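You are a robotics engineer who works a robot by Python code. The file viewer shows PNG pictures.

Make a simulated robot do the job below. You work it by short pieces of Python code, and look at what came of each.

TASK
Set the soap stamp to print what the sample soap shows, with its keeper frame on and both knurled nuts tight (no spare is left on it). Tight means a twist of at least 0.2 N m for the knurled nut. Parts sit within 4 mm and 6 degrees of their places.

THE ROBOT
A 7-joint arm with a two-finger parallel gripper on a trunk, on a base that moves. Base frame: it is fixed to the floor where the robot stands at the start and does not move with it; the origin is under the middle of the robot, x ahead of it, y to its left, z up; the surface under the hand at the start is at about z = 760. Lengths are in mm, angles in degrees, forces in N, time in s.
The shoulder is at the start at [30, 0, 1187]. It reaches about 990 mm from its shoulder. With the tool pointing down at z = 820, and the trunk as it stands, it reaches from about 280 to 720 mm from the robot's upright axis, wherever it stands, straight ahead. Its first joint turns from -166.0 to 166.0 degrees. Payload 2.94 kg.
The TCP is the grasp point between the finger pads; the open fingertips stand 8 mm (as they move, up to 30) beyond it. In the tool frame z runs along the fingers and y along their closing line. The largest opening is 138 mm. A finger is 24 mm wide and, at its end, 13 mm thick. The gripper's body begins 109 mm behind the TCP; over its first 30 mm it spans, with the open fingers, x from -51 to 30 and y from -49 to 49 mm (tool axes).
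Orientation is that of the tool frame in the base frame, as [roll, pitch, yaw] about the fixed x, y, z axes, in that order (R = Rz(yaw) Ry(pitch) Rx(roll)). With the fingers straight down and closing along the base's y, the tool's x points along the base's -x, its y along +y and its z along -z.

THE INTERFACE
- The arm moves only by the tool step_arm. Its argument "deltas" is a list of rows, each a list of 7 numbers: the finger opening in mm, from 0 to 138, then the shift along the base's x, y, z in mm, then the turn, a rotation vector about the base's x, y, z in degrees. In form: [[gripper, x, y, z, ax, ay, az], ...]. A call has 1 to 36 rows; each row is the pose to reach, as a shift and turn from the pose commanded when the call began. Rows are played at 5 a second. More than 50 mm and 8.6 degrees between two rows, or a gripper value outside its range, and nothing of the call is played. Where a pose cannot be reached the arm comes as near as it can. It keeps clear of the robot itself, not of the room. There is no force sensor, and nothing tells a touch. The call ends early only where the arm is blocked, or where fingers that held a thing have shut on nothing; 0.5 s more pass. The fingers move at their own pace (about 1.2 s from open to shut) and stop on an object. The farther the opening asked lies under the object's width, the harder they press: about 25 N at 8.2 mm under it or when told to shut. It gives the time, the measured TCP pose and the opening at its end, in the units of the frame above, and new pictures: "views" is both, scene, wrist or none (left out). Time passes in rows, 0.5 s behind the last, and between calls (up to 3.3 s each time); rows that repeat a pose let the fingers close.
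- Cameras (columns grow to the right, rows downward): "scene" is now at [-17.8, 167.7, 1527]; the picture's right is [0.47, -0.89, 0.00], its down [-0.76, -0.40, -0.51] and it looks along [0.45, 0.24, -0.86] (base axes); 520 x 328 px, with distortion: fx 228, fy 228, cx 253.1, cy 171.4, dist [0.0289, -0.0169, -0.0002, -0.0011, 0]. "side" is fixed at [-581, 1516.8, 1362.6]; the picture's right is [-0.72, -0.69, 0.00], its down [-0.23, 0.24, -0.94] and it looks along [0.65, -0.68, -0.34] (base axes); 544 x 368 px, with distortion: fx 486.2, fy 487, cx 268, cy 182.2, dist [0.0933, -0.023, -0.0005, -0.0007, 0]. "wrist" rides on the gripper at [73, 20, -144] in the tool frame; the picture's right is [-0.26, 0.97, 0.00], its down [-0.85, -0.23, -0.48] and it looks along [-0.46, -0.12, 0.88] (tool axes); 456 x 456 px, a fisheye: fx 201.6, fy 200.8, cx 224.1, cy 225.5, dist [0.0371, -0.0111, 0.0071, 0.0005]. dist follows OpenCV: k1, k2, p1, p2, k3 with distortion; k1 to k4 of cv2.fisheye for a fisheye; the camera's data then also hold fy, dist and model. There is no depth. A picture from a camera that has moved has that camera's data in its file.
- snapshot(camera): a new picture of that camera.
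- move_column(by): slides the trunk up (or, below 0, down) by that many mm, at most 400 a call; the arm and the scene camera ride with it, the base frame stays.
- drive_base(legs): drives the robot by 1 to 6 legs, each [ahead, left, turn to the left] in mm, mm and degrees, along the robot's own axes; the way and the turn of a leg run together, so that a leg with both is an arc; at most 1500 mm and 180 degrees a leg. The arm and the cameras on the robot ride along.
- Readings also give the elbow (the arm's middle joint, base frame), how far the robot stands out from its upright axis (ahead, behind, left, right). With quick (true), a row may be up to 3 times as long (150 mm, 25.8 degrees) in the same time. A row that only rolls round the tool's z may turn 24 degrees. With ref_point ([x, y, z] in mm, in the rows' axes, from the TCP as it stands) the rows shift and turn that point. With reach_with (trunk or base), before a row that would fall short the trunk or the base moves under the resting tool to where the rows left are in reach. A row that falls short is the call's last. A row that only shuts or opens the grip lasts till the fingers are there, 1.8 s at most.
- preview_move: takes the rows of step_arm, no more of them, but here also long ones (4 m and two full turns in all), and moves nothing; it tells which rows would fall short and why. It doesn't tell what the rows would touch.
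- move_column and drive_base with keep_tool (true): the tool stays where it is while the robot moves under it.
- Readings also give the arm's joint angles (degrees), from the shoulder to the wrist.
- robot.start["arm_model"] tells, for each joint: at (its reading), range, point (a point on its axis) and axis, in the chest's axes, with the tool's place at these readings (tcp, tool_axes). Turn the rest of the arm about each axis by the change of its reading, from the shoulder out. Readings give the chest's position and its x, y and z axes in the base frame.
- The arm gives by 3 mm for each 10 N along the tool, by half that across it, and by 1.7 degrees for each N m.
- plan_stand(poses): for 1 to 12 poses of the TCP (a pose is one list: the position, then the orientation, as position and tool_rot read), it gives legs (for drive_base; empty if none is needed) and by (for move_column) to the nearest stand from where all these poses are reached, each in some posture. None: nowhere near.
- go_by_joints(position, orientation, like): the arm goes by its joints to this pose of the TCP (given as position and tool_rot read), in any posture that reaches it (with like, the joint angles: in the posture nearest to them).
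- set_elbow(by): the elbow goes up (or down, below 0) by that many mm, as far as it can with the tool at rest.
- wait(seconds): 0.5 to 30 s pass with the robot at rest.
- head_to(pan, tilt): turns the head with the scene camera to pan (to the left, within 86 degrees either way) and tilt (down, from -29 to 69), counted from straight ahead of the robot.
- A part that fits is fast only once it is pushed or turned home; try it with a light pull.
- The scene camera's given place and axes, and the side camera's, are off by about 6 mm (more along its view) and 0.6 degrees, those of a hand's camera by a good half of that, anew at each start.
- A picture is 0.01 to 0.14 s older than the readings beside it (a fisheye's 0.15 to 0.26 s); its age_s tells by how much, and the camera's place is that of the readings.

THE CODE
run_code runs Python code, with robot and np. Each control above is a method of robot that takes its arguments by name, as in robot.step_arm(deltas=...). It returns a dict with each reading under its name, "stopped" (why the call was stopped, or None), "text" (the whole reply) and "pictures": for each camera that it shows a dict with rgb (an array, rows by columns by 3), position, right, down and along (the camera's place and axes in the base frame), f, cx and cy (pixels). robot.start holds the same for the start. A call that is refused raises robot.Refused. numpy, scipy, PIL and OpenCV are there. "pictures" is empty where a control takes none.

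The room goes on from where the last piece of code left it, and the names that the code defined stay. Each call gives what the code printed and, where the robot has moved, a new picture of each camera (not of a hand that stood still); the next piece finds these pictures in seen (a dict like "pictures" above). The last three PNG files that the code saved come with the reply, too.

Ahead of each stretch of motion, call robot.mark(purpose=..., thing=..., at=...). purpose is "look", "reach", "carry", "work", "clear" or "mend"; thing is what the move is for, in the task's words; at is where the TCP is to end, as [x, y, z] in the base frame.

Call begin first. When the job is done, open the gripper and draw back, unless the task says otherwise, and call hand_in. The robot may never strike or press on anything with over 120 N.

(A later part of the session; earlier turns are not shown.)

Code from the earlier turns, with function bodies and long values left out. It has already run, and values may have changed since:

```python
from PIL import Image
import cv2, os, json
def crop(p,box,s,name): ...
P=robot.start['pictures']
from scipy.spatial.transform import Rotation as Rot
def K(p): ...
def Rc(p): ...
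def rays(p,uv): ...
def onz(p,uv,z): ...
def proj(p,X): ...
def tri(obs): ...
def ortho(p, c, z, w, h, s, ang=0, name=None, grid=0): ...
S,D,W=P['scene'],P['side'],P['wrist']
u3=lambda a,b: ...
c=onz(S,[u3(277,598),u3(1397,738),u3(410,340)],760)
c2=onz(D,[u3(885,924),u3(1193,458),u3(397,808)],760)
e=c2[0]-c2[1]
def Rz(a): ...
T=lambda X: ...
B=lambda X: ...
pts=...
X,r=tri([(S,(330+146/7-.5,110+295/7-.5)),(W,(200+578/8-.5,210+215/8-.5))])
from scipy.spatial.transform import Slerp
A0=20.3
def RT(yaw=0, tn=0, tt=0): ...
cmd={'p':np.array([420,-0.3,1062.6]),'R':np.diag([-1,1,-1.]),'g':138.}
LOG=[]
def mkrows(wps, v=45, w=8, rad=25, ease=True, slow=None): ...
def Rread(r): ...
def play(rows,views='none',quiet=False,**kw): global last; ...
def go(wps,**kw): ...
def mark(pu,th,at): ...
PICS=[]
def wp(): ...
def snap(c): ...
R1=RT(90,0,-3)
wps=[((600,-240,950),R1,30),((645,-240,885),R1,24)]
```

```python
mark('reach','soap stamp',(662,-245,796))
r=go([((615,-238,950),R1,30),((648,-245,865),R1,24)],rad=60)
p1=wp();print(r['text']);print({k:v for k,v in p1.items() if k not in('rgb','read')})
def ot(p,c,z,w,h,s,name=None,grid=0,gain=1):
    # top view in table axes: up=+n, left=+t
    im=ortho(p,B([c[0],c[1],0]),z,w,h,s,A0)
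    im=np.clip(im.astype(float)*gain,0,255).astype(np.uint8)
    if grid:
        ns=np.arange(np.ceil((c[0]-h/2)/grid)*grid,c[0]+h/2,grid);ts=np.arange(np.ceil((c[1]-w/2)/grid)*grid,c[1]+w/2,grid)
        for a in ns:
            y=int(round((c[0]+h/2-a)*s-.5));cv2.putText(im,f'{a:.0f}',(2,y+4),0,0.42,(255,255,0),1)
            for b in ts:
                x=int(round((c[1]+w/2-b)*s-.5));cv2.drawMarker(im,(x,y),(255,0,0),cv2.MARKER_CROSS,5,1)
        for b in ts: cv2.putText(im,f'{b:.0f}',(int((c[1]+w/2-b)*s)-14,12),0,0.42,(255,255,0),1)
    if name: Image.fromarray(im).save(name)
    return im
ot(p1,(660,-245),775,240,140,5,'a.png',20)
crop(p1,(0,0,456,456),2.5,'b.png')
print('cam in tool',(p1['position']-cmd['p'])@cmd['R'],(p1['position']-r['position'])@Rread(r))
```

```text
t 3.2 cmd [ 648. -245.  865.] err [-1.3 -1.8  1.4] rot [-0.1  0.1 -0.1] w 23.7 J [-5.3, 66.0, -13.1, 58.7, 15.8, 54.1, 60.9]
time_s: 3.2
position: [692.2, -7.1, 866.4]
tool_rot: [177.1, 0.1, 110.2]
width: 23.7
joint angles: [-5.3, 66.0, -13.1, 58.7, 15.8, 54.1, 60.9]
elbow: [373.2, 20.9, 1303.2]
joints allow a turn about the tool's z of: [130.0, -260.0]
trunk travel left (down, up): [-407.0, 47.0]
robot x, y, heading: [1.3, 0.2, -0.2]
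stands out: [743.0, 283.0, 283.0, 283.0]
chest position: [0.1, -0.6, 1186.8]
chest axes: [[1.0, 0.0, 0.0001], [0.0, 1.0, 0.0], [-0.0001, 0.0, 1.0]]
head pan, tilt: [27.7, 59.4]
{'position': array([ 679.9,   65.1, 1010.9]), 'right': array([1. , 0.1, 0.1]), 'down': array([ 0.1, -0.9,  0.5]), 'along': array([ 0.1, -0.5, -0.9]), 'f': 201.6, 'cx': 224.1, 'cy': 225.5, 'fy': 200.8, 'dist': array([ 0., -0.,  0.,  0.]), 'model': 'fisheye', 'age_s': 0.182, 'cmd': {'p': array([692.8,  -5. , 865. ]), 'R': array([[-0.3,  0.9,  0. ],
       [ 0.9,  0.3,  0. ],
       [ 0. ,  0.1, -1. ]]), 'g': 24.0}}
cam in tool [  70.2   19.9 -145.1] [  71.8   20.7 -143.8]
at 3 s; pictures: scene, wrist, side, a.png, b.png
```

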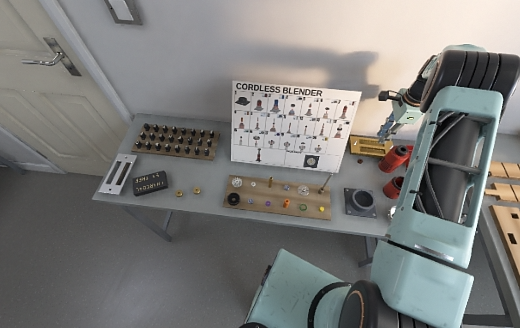

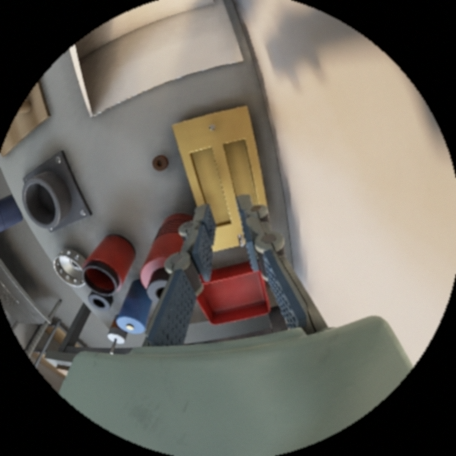

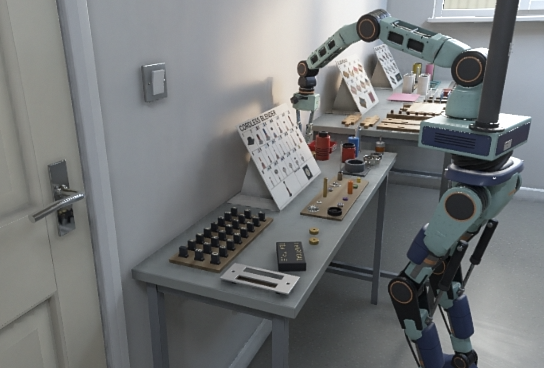

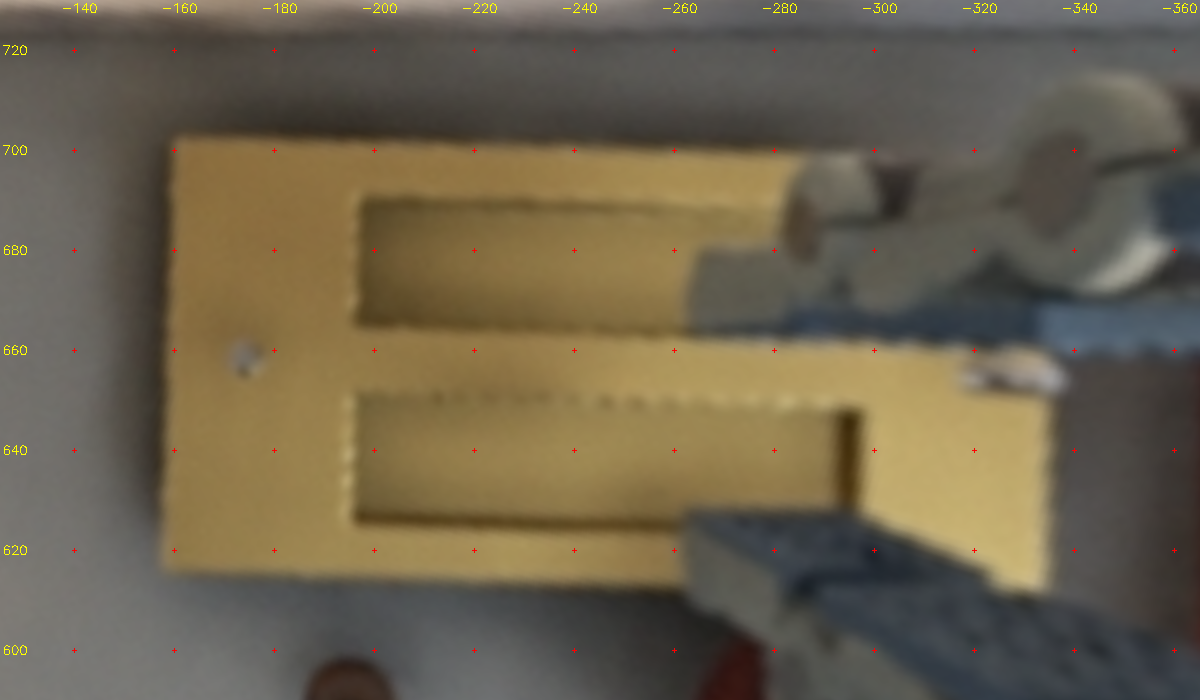

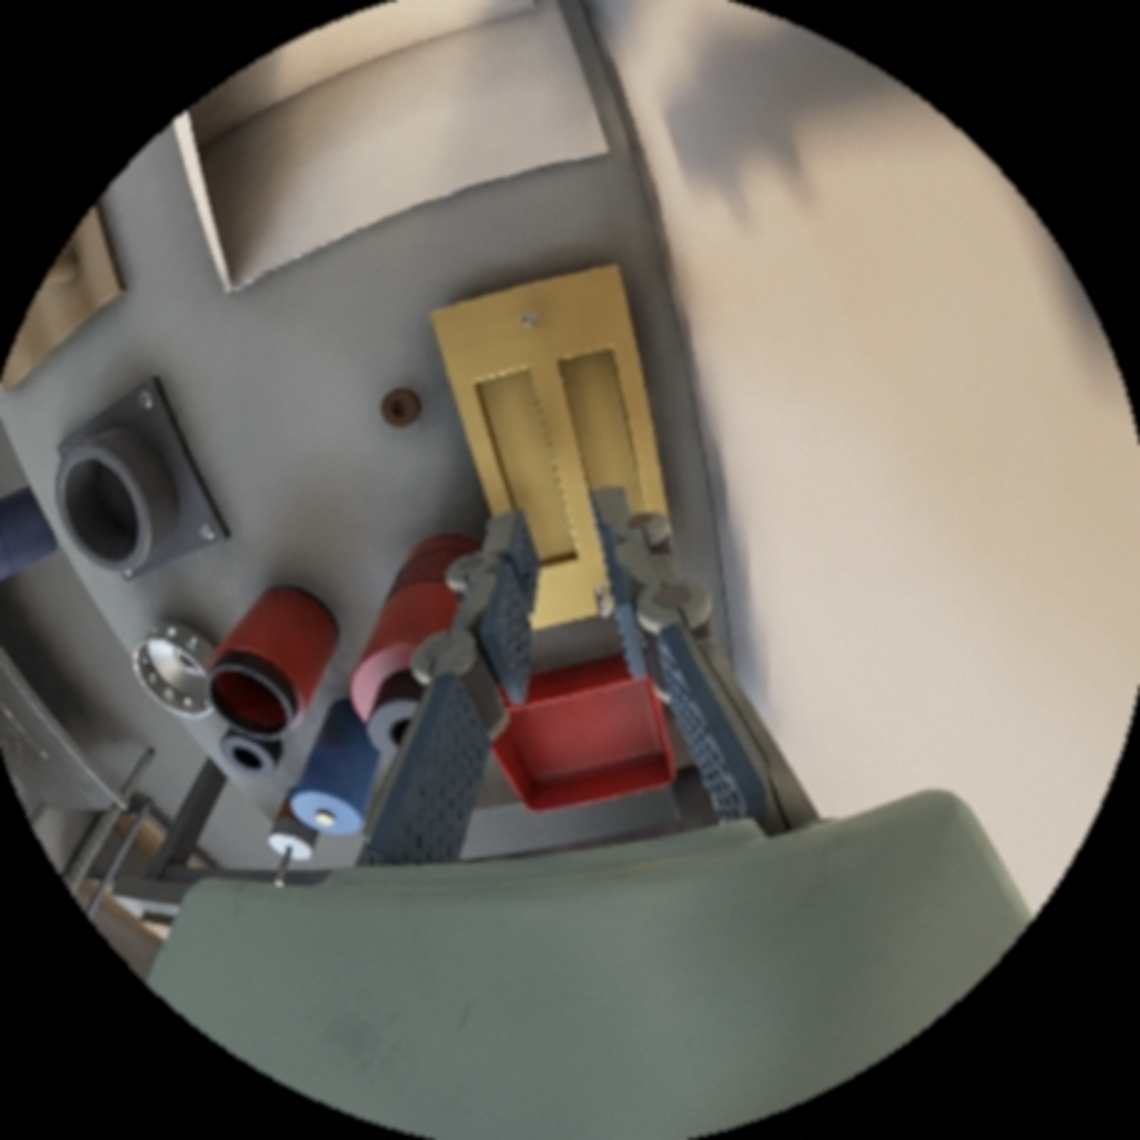

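```python
def avg(cam='wrist',n=6):
    ps=[snap(cam) for _ in range(n)]
    p=dict(ps[0]);p['rgb']=np.mean([q['rgb'] for q in ps],0).round().astype(np.uint8);p['pp']=[q['position'] for q in ps]
    return p
pa=avg();print(pa['pp'],seen['wrist']['position'])
print(robot.snapshot(camera='wrist')['text'])
p1['rgb']=pa['rgb']
def cropg(p,box,s,name,pts=None,step=10,gain=1):
    a=np.clip(p['rgb'].astype(float)*gain,0,255).astype(np.uint8)
    im=np.array(Image.fromarray(a).crop(box).resize(((box[2]-box[0])*s,(box[3]-box[1])*s),Image.BICUBIC))
    f=lambda u,v:(int(round((u-box[0]+.5)*s-.5)),int(round((v-box[1]+.5)*s-.5)))
    if step:
      for u in range(-(-box[0]//step)*step,box[2],step):
        cv2.putText(im,str(u),(f(u,0)[0]-12,12),0,.4,(255,255,0),1)
        for v in range(-(-box[1]//step)*step,box[3],step):
            cv2.drawMarker(im,f(u,v),(255,255,0),cv2.MARKER_CROSS,3,1);cv2.putText(im,str(v),(0,f(0,v)[1]+4),0,.4,(255,255,0),1)
    if pts is not None:
        for u,v in pts: cv2.circle(im,f(u,v),2,(255,0,0),-1)
    if name: Image.fromarray(im).save(name)
    return im
tips=np.array([[x,y,30] for x in(12,-12) for y in(-25,-12,12,25)])
uv=proj(p1,tips@Rread(r).T+r['position']);print(uv)
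cropg(p1,(165,175,290,290),9,'a.png',uv)
cropg(p1,(160,95,280,260),7,'b.png')
np.set_printoptions(precision=4)
print(Rread(r).T@Rc(p1));print(Rread(robot.start).T@Rc(W));print((W['position']-robot.start['position'])@Rread(robot.start))
np.set_printoptions(precision=1)
```

```text
[array([ 679.9,   65.1, 1010.9]), array([ 679.9,   65.1, 1010.9]), array([ 679.9,   65.1, 1010.9]), array([ 679.9,   65.1, 1010.9]), array([ 679.9,   65.1, 1010.9]), array([ 679.9,   65.1, 1010.9])] [ 679.9   65.1 1010.9]
taken
[[193.5 202.2]
 [206.8 198.7]
 [232.  192.2]
 [245.9 188.7]
 [201.5 224. ]
 [214.1 220.9]
 [238.2 215.1]
 [251.4 211.9]]
[[-0.2629 -0.8476 -0.461 ]
 [ 0.9648 -0.2313 -0.1249]
 [-0.0008 -0.4776  0.8786]]
[[-0.2645 -0.8467 -0.4616]
 [ 0.9644 -0.2329 -0.1253]
 [-0.0015 -0.4783  0.8782]]
[  72.0159   21.2253 -144.7745]
at 3 s; pictures: a.png, b.png
```

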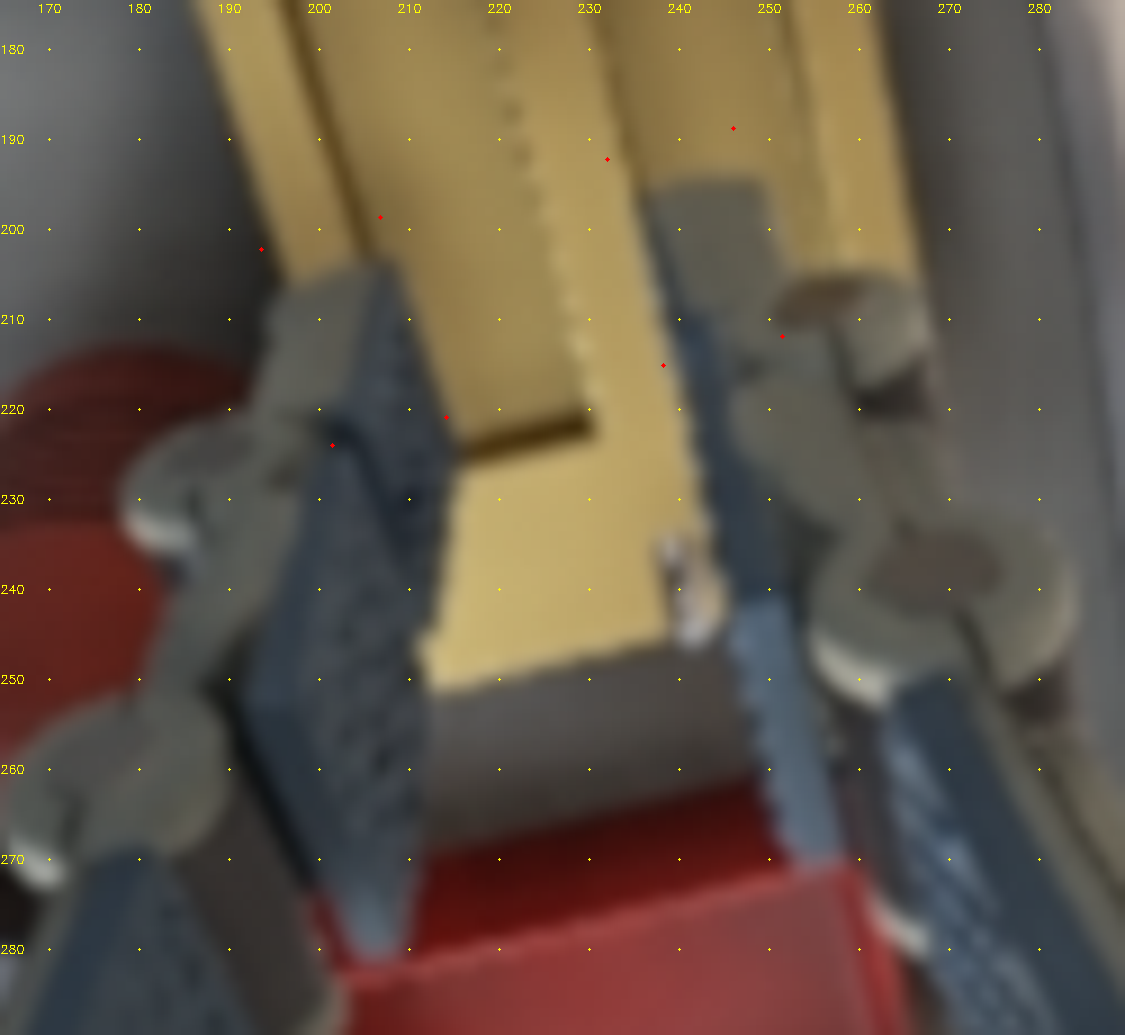

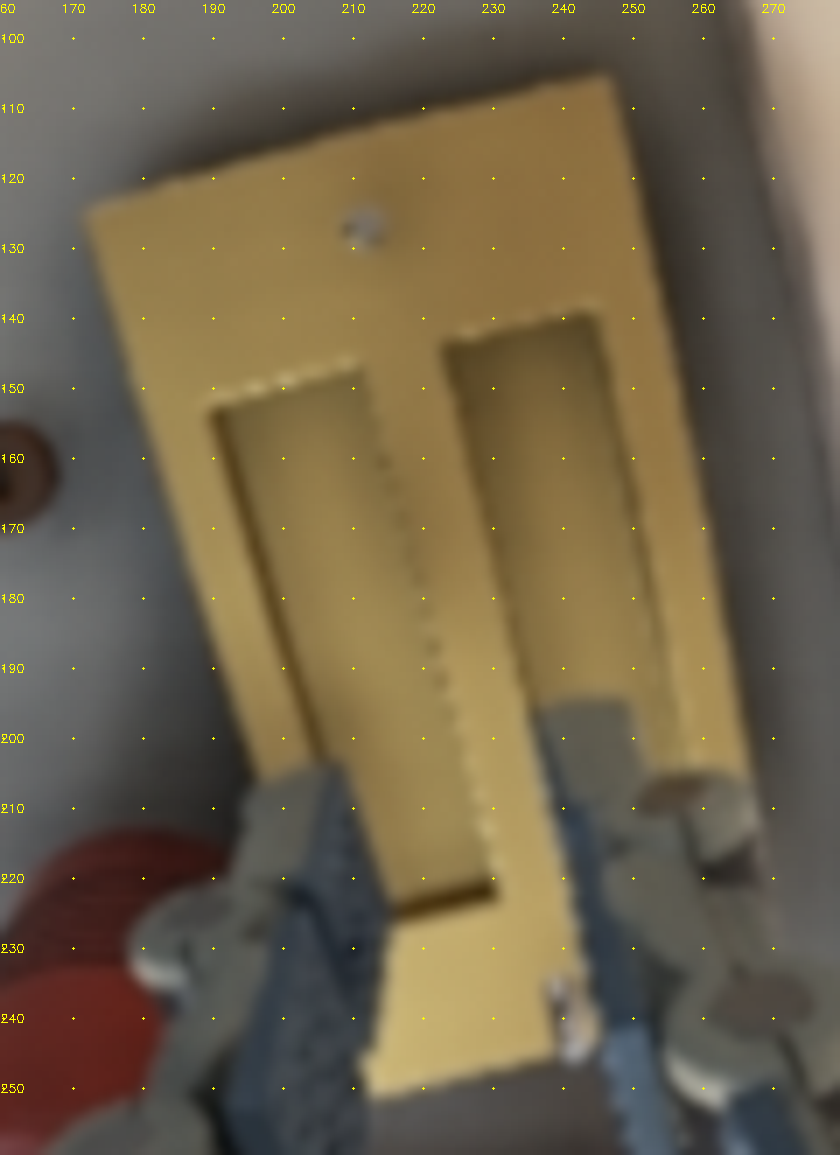

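```python
r0=robot.start
tips=np.array([[x,y,8] for x in(12,-12) for y in(-82,-69,69,82)]+[[30,-49,-109],[30,49,-109]])
uv=proj(W,tips@Rread(r0).T+r0['position']);print(uv)
cropg(W,(70,215,170,365),8,'a.png',uv,gain=1.5)
cropg(W,(295,175,410,330),8,'b.png',uv,gain=1.5)
cropg(W,(180,130,300,295),7,'c.png',gain=1.2)
```

```text
[[133.3 227.4]
 [144.9 224.1]
 [299.6 184.8]
 [313.9 181.6]
 [144.3 248.2]
 [155.6 245.5]
 [302.4 210.5]
 [316.  207.2]
 [ 76.5 315.9]
 [360.4 268.5]]
at 3 s; pictures: a.png, b.png, c.png
```

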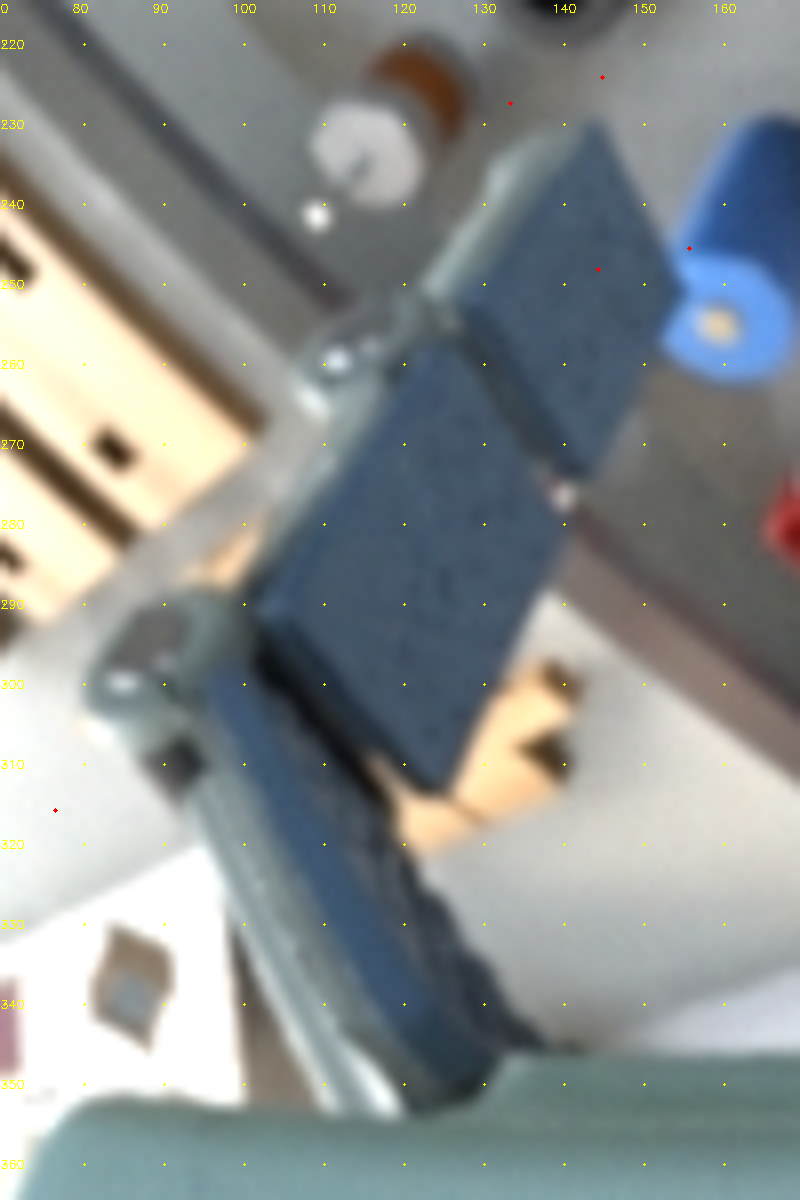

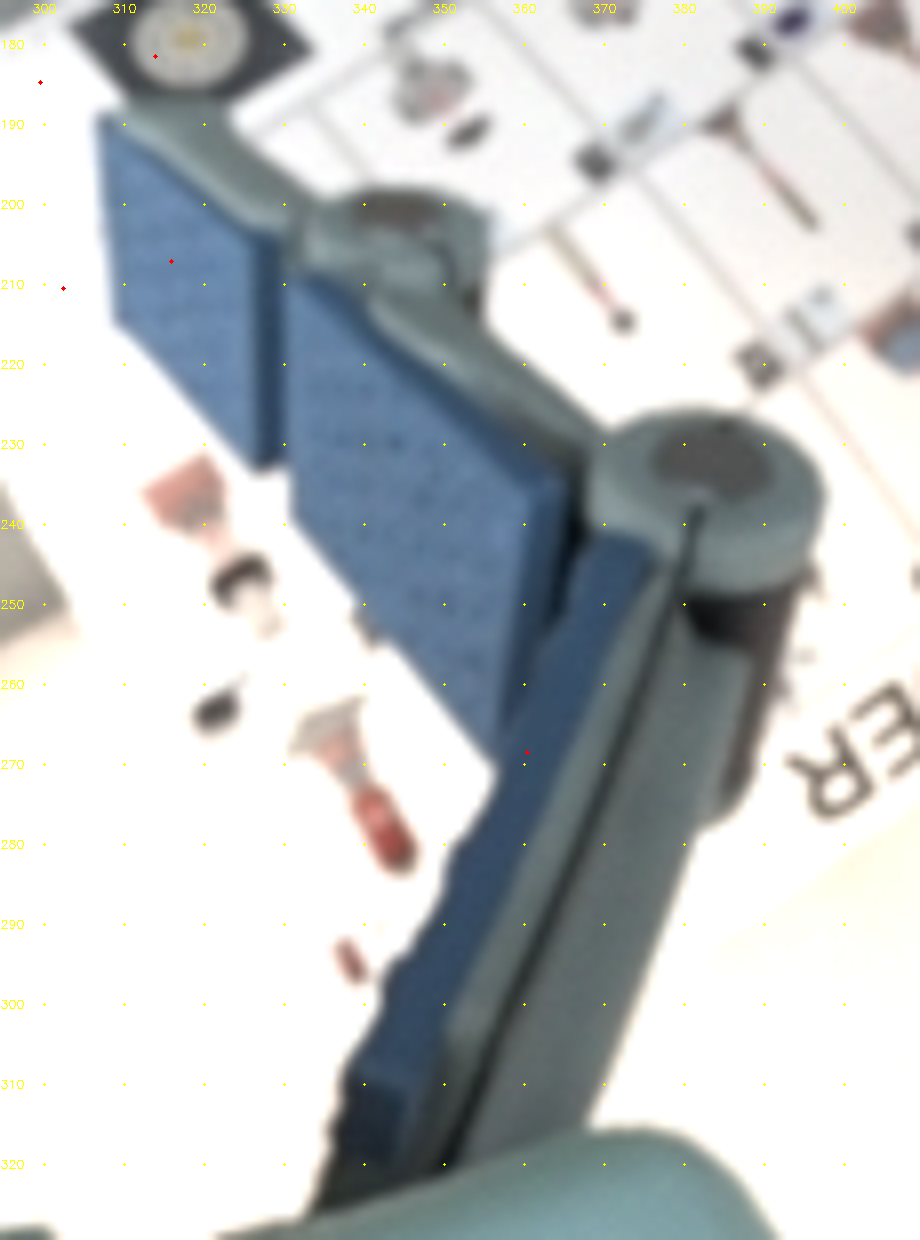

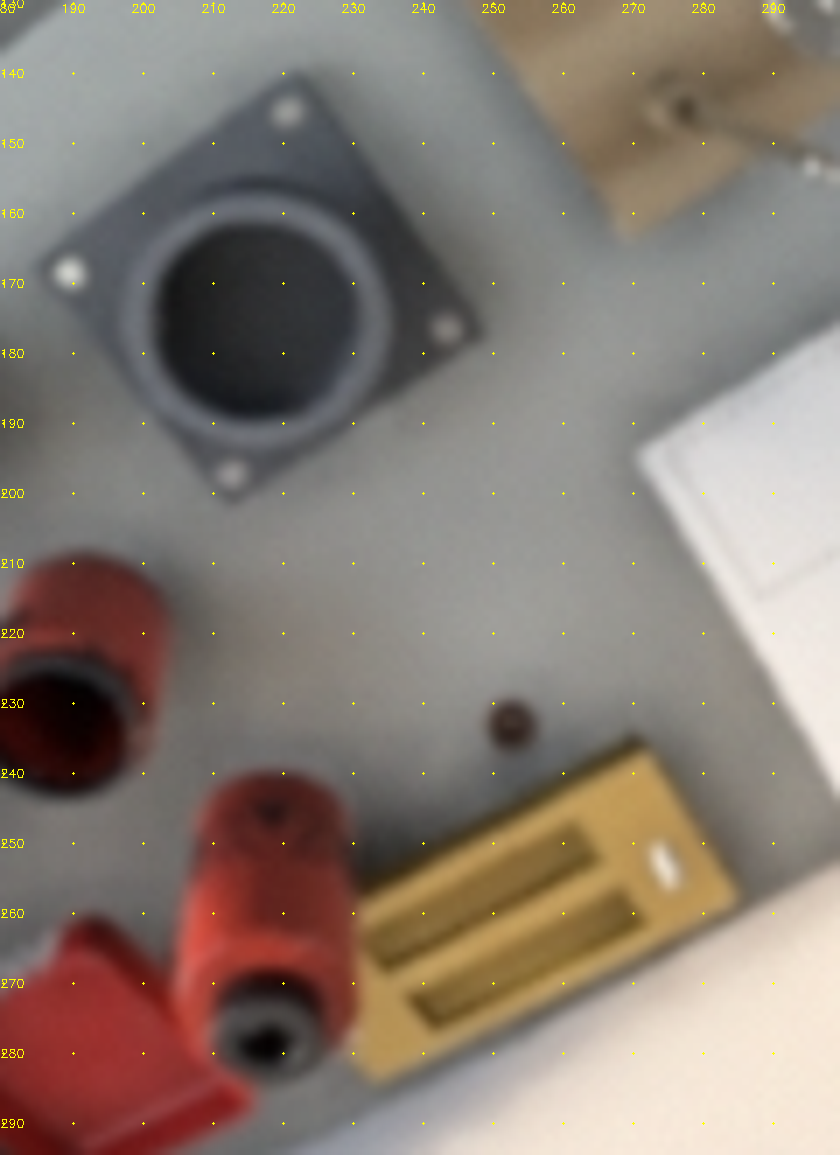

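```python
from scipy.optimize import least_squares
Rm0=Rot.from_matrix([Rread(r).T@Rc(p1),Rread(r0).T@Rc(W)]).mean().as_matrix();tm0=np.array([71.9,21,-144.3])
def fixcam(p,x):
    # x: mount correction in tool axes (3 shift, 3 turn)
    Rt=Rc(p)@Rm0.T;q=dict(p);q['position']=np.array(p['position'])+Rt@x[:3]
    M=Rt@Rot.from_rotvec(x[3:6],degrees=True).as_matrix()@Rm0
    q['right'],q['down'],q['along']=M.T;return q
toolcam0=dict(W);toolcam0['position']=tm0;toolcam0['right'],toolcam0['down'],toolcam0['along']=Rm0.T
ob={'FL':((272,236.5),(171.7,124.7)),'BL':((285.3,257.8),(246.8,105.2)),'fFL':((262,246.7),(189.2,152.8)),'fBL':((265.5,252.7),(211.5,147)),
'rFL':((268.7,256),(222.7,143.7)),'rBL':((272.3,261.3),(245,138.8)),'fBR':((234.8,268.7),(230.7,223)),'brown':((252.8,233.7),(159.5,163)),
'b1':((243.2,176.5),(58,159.5)),'b2':((212.6,197.3),(82.5,212)),'b3':((189.4,168.5),(51,228.3)),'sign':((270.7,194.5),(91.3,116))}
X0=np.array([tri([(W,a),(p1,b)])[0] for a,b in ob.values()])
def res(x):
    a=fixcam(W,x);b=fixcam(p1,x);b['position']=b['position']+x[9:12];tc=fixcam(toolcam0,x);X=x[12:].reshape(-1,3)
    e,dw,dw2=x[6:9]
    f=np.array([[12,-69-dw,8],[-12,-69-dw,8],[12,69+dw,8],[-12,69+dw,8],[12,-12-dw2,e],[12,12+dw2,e],[-12,-12-dw2,e]])
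    fo=np.array([(143.7,229.3),(155.5,251),(306.7,188.8),(309,214.8),(208.8,203.3),(235.5,195.7),(215.8,225)])
    return np.r_[(proj(a,X)-[o[0] for o in ob.values()]).ravel()/.5,(proj(b,X)-[o[1] for o in ob.values()]).ravel()/.5,(proj(tc,f)-fo).ravel()/.5,x[:3]/3,x[3:6]/.35,(e-29.5)/2,dw/2,dw2/1,x[9:12]/1]
s=least_squares(res,np.r_[np.zeros(6),30,0,0,0,0,0,X0.ravel()])
np.set_printoptions(precision=2)
print(s.x[:12],s.cost);print(np.sqrt(np.diag(np.linalg.inv(s.jac.T@s.jac)))[:15])
for k,X in zip(ob,s.x[12:].reshape(-1,3)):print(k,T(X))
print(s.fun[48:62]*.5)
XM=s.x[:6]
ot(fixcam(p1,XM),(660,-245),np.mean(s.x[12:].reshape(-1,3)[:7,2]),240,140,5,'a.png',20)
```

```text
[ 2.64 -2.5   4.82 -0.17 -0.   -0.07 29.83  1.91  0.49 -0.11 -0.26 -0.26] 6.426446925223062
[1.05 0.61 1.6  0.19 0.26 0.14 0.84 0.76 0.29 0.98 0.89 0.96 1.22 1.23 3.06]
FL [ 615.34 -155.7   774.27]
BL [ 700.23 -157.71  773.67]
fFL [ 624.73 -192.09  777.87]
fBL [ 650.11 -193.65  774.19]
rFL [ 663.15 -192.97  776.68]
rBL [ 689.04 -194.34  772.64]
fBR [ 646.62 -291.6   775.86]
brown [ 584.54 -193.54  764.97]
b1 [ 445.66 -132.23  767.19]
b2 [ 446.1  -216.46  767.37]
b3 [ 361.54 -219.12  766.15]
sign [ 519.43 -103.16  763.31]
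[ 0.51  0.02 -0.22 -0.15  0.09  0.01  0.06 -0.06 -0.35 -0.49 -0.24  0.28  0.07  0.21]
at 3 s; pictures: a.png
```

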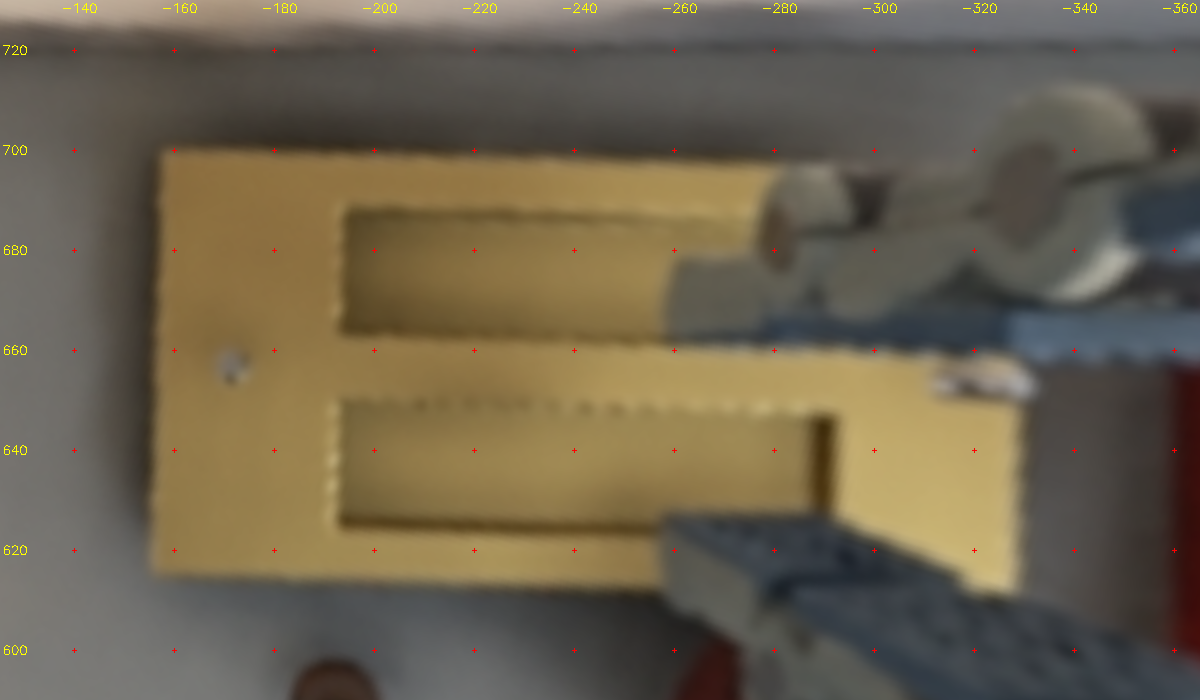

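```python
r=go([((655.5,-242,817),RT(88.6),24)],v=25)
def wp(n=4):
    p=avg('wrist',n);p['cmd']=dict(cmd);p['read']={k:v for k,v in last.items() if k!='pictures'};PICS.append(p);return p
def handpose(p):
    Rt=Rc(p)@Rm0.T;return p['position']-Rt@tm0,Rt
p2=wp();print(T(handpose(p2)[0]),T(r['position']))
ot(fixcam(p2,XM),(660,-245),775,240,140,5,'a.png',20)
cropg(p2,(140,95,290,285),6,'b.png')
```

```text
t 4.1 cmd [ 655.5 -242.   817. ] err [-0.96 -3.32 -0.7 ] rot [-0.2   0.11 -0.2 ] w 23.7 J [-5.4, 75.2, -13.7, 48.4, 15.6, 57.7, 64.6]
[ 653.25 -245.11  817.42] [ 654.54 -245.32  816.3 ]
at 4 s; pictures: scene, wrist, side, a.png, b.png
```

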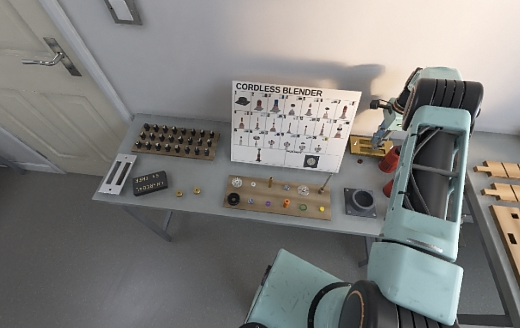

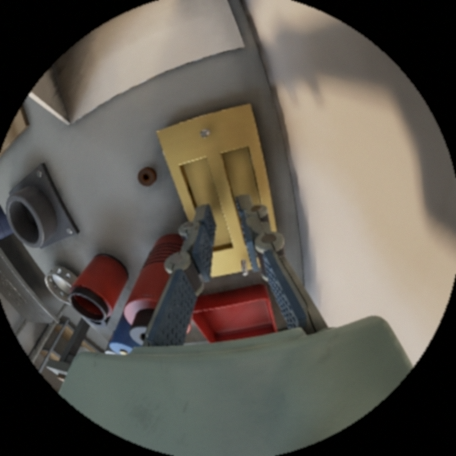

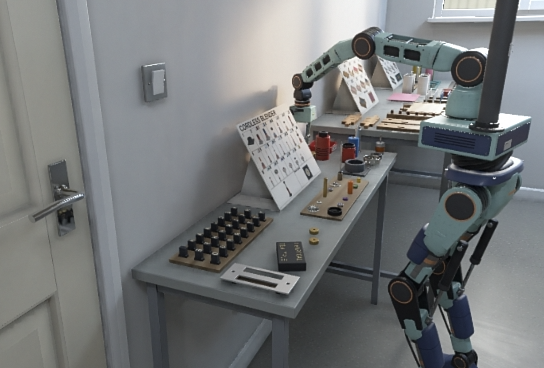

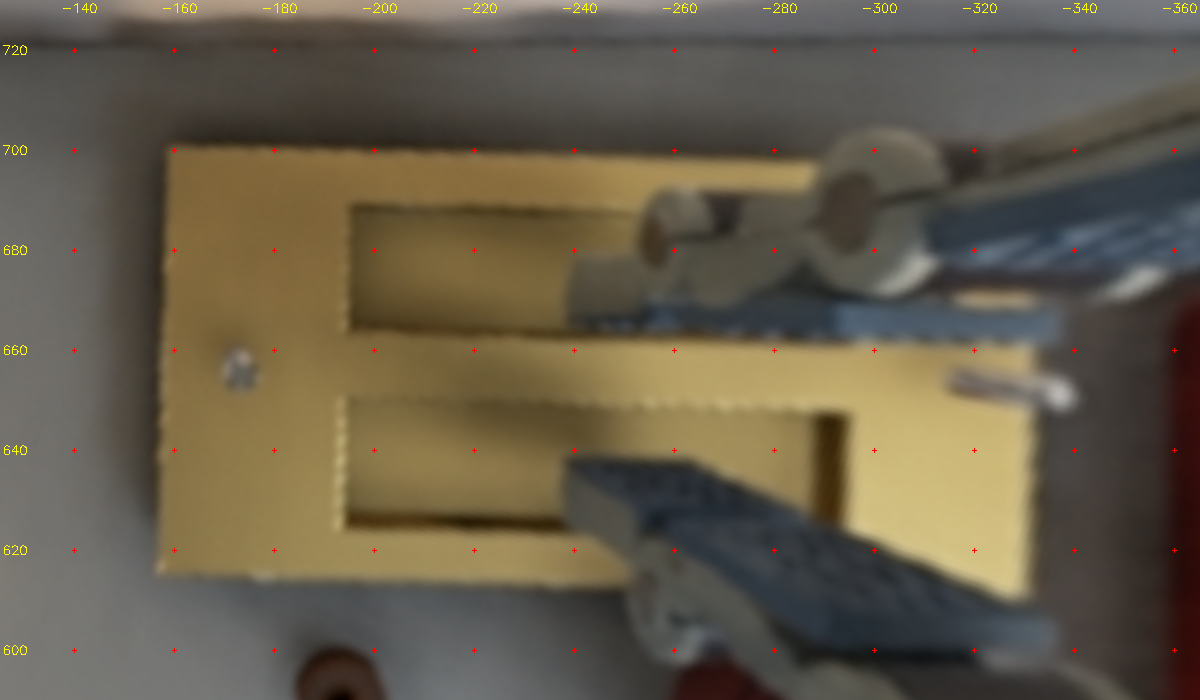

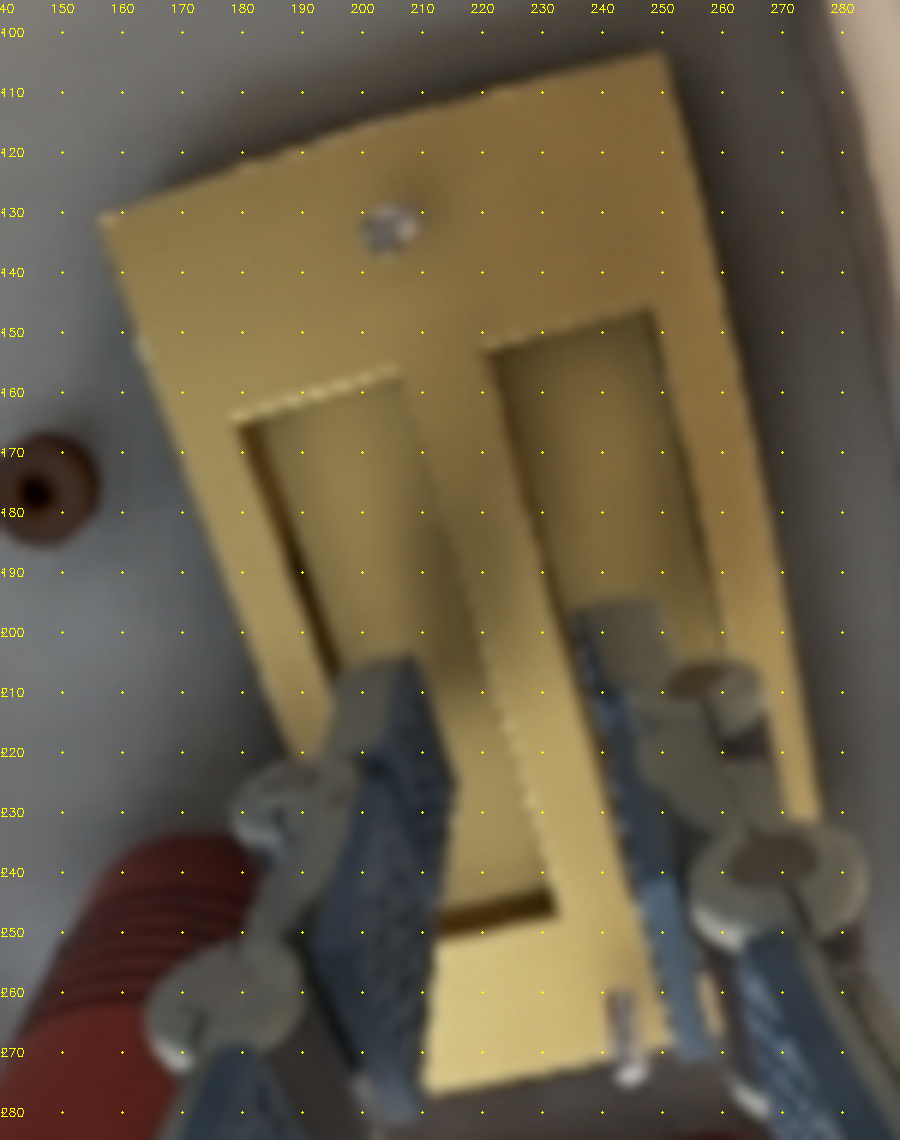

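```python
def grip(g): return play([[g,0,0,0,0,0,0]])
r=go([((657.3,-241,798),None,None)],v=10)
r=grip(0);p3=wp()
mark('carry','soap stamp',(657,-241,804))
r=go([((657.3,-241,804),None,None)],v=3);p4=wp()
for p in(p3,p4):print(T(handpose(p)[0]))
Image.fromarray(np.hstack([cropg(p,(110,80,300,320),4,None) for p in(p3,p4)])).save('a.png')
```

```text
t 5.0 cmd [ 657.3 -241.   798. ] err [-1.55 -0.18  1.  ] rot [-0.1  0.  -0.2] w 23.7 J [-5.4, 77.6, -13.6, 46.5, 15.7, 57.2, 64.9]
t 5.7 cmd [ 657.3 -241.   798. ] err [-1.29 -2.09 -0.6 ] rot [-0.1  0.  -0.2] w 13.1 J [-5.4, 77.6, -13.6, 46.5, 15.7, 57.1, 64.9]
t 6.3 cmd [ 657.3 -241.   804. ] err [-1.29 -2.09 -6.6 ] rot [-0.1  0.1 -0.2] w 13.1 J [-5.4, 77.3, -13.5, 46.9, 15.7, 56.9, 64.9]
[ 655.88 -240.83  799.1 ]
[ 655.85 -240.86  799.12]
at 6 s; pictures: scene, wrist, side, a.png
```

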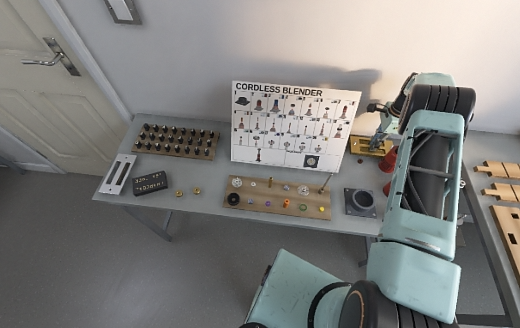

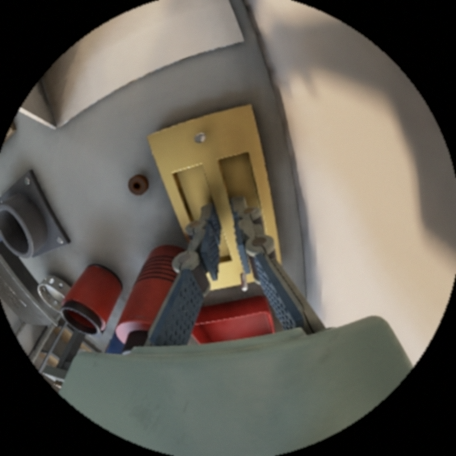

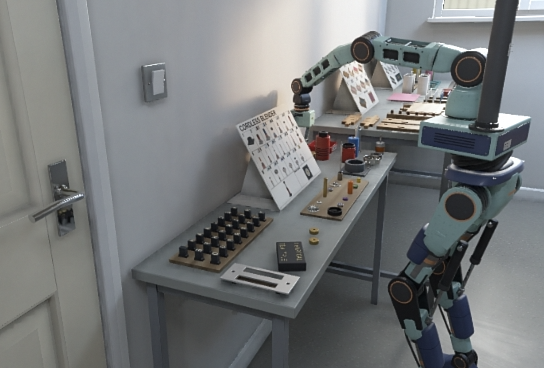

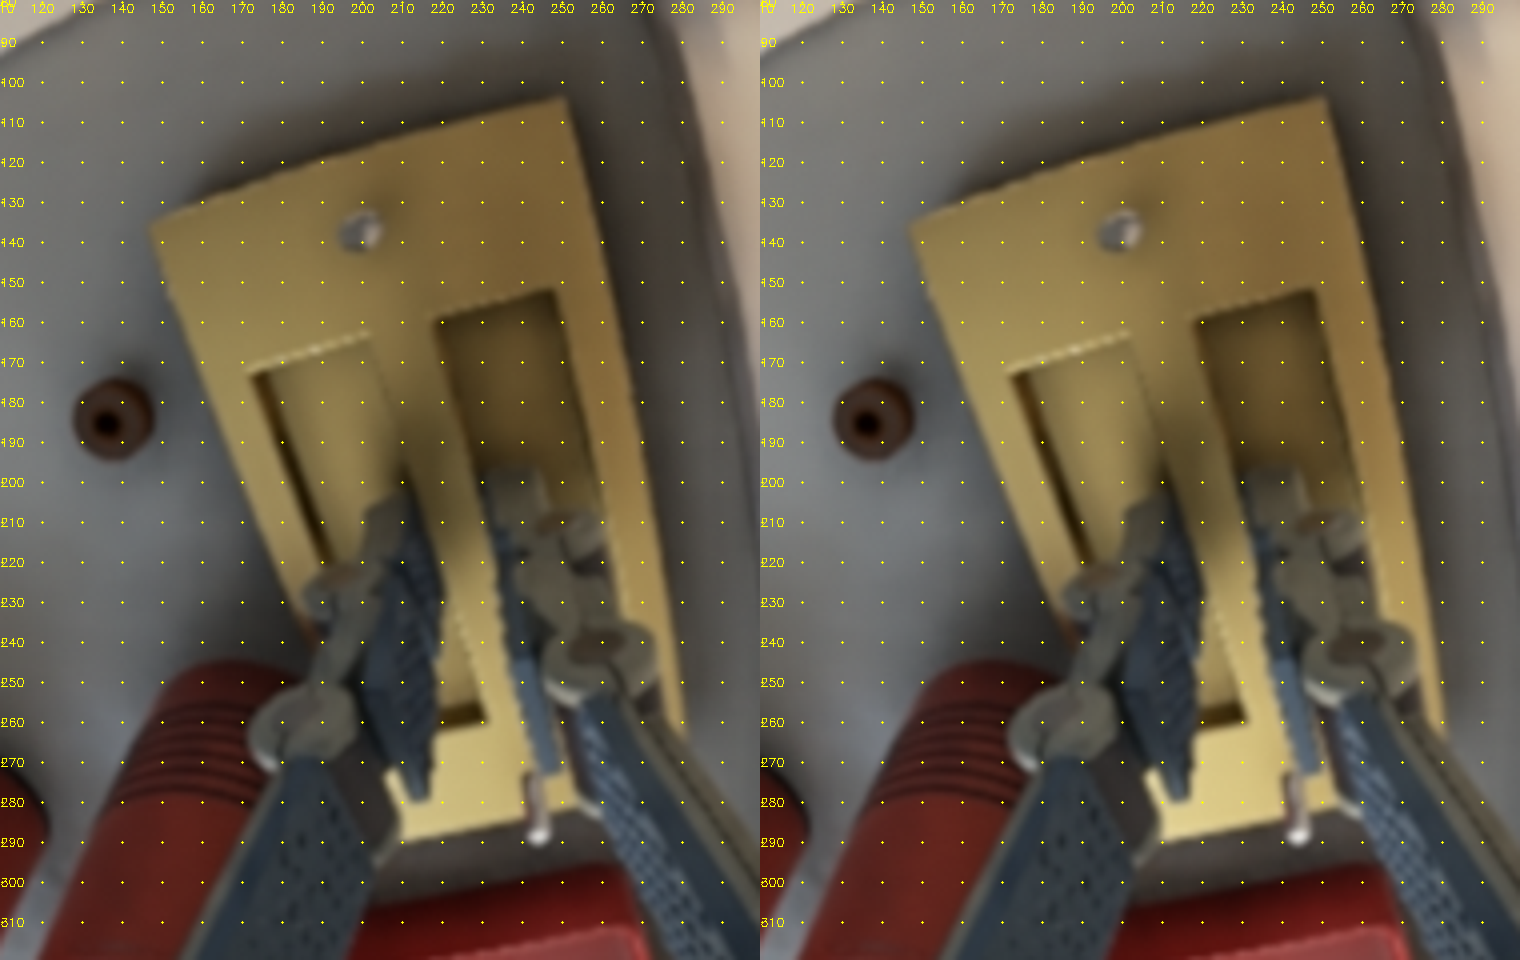

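```python
r=go([((657.3,-241,807.5),None,None)],v=2);p5=wp()
for p in(p3,p4,p5):print(T(handpose(p)[0]))
Image.fromarray(np.hstack([cropg(p,(110,80,300,320),4,None) for p in(p4,p5)])).save('a.png')
```

```text
t 7.0 cmd [ 657.3 -241.   807.5] err [ 1.03  0.14 -4.9 ] rot [-0.2   0.01 -0.1 ] w 13.1 J [-5.6, 76.9, -13.6, 46.9, 15.7, 57.4, 65.0]
[ 655.88 -240.83  799.1 ]
[ 655.85 -240.86  799.12]
[ 656.82 -240.51  802.58]
at 7 s; pictures: scene, wrist, side, a.png
```

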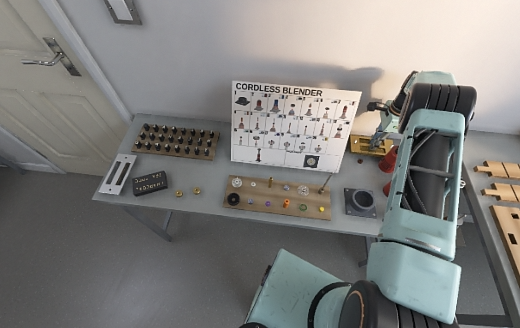

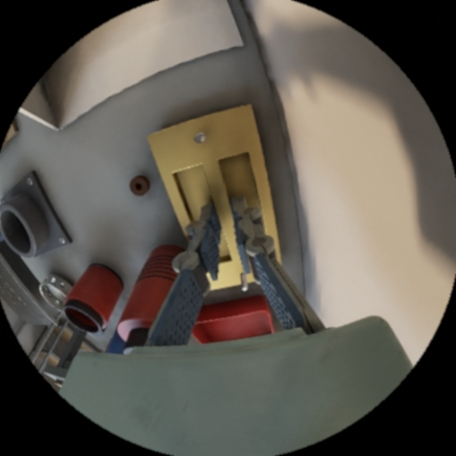

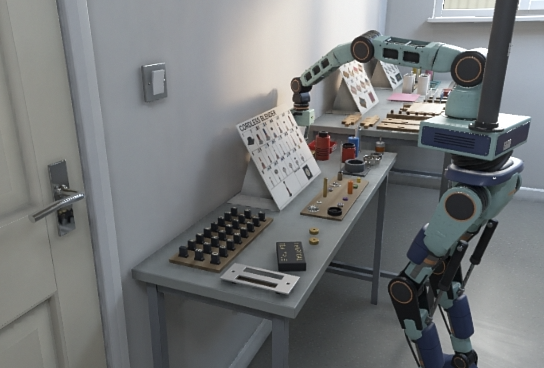

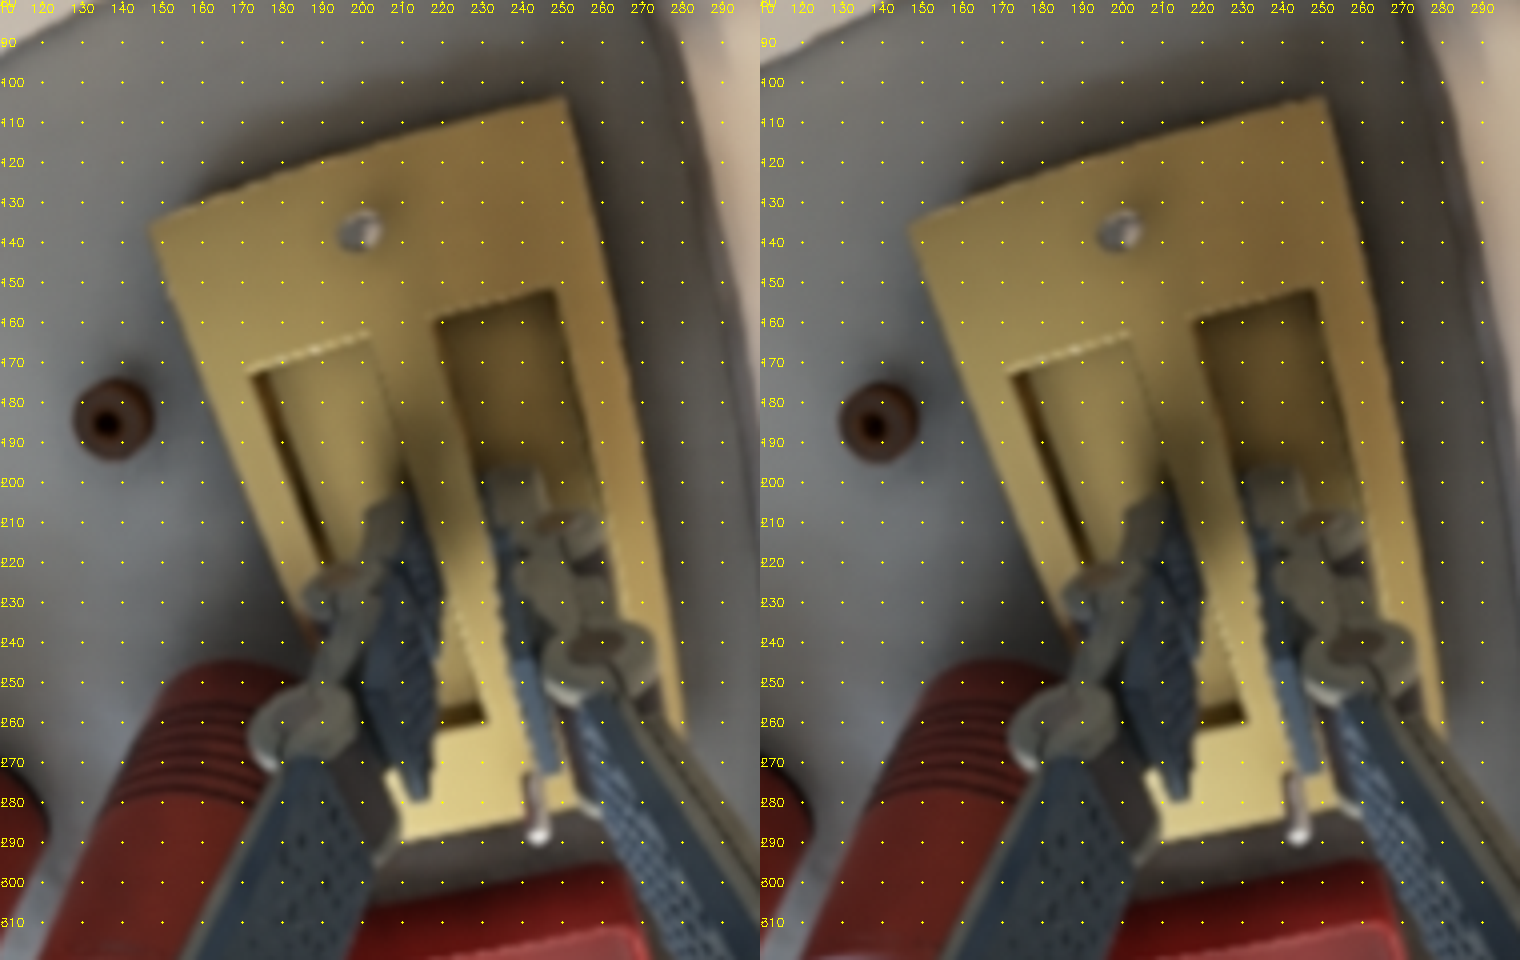

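```python
def shift(a,b,box):
    f=lambda p:cv2.cvtColor(p['rgb'],cv2.COLOR_RGB2GRAY).astype(np.float32)
    M=np.array([[1,0,box[0]],[0,1,box[1]]],np.float32)
    cc,M=cv2.findTransformECC(f(a)[box[1]:box[3],box[0]:box[2]],f(b),M,cv2.MOTION_TRANSLATION,(3,100,1e-5),None,1)
    return M[:,2]-box[:2]
pn=avg()
for bx in[(170,125,255,180),(208,250,255,285),(195,195,250,225)]:print(shift(p3,p4,bx),shift(p3,p5,bx),shift(p3,pn,bx))
sc=avg('scene');ot(sc,(510,520),763,620,460,2,'a.png',40,1.3)
sd=avg('side');ot(sd,(510,520),763,620,460,2,'b.png',40,1.3)
wps=[((657.3,-241,980),None,None),((480,-200,980),None,None),((470,425,980),RT(90),None),((460,428,870),None,None)]
rows=mkrows(wps,v=[25,35,45,25],rad=55);print(len(rows));print(robot.preview_move(deltas=rows[:36])['text'])
```

```text
[-0.08  0.01] [-0.14  0.03] [-0.1   0.05]
[-0.02 -0.02] [ 0.   -0.03] [ 0.   -0.02]
[ 0.02 -0.09] [-0.02  0.01] [-0.02  0.03]
32
every row is in reach
at 7 s; pictures: scene, wrist, side, a.png, b.png
```

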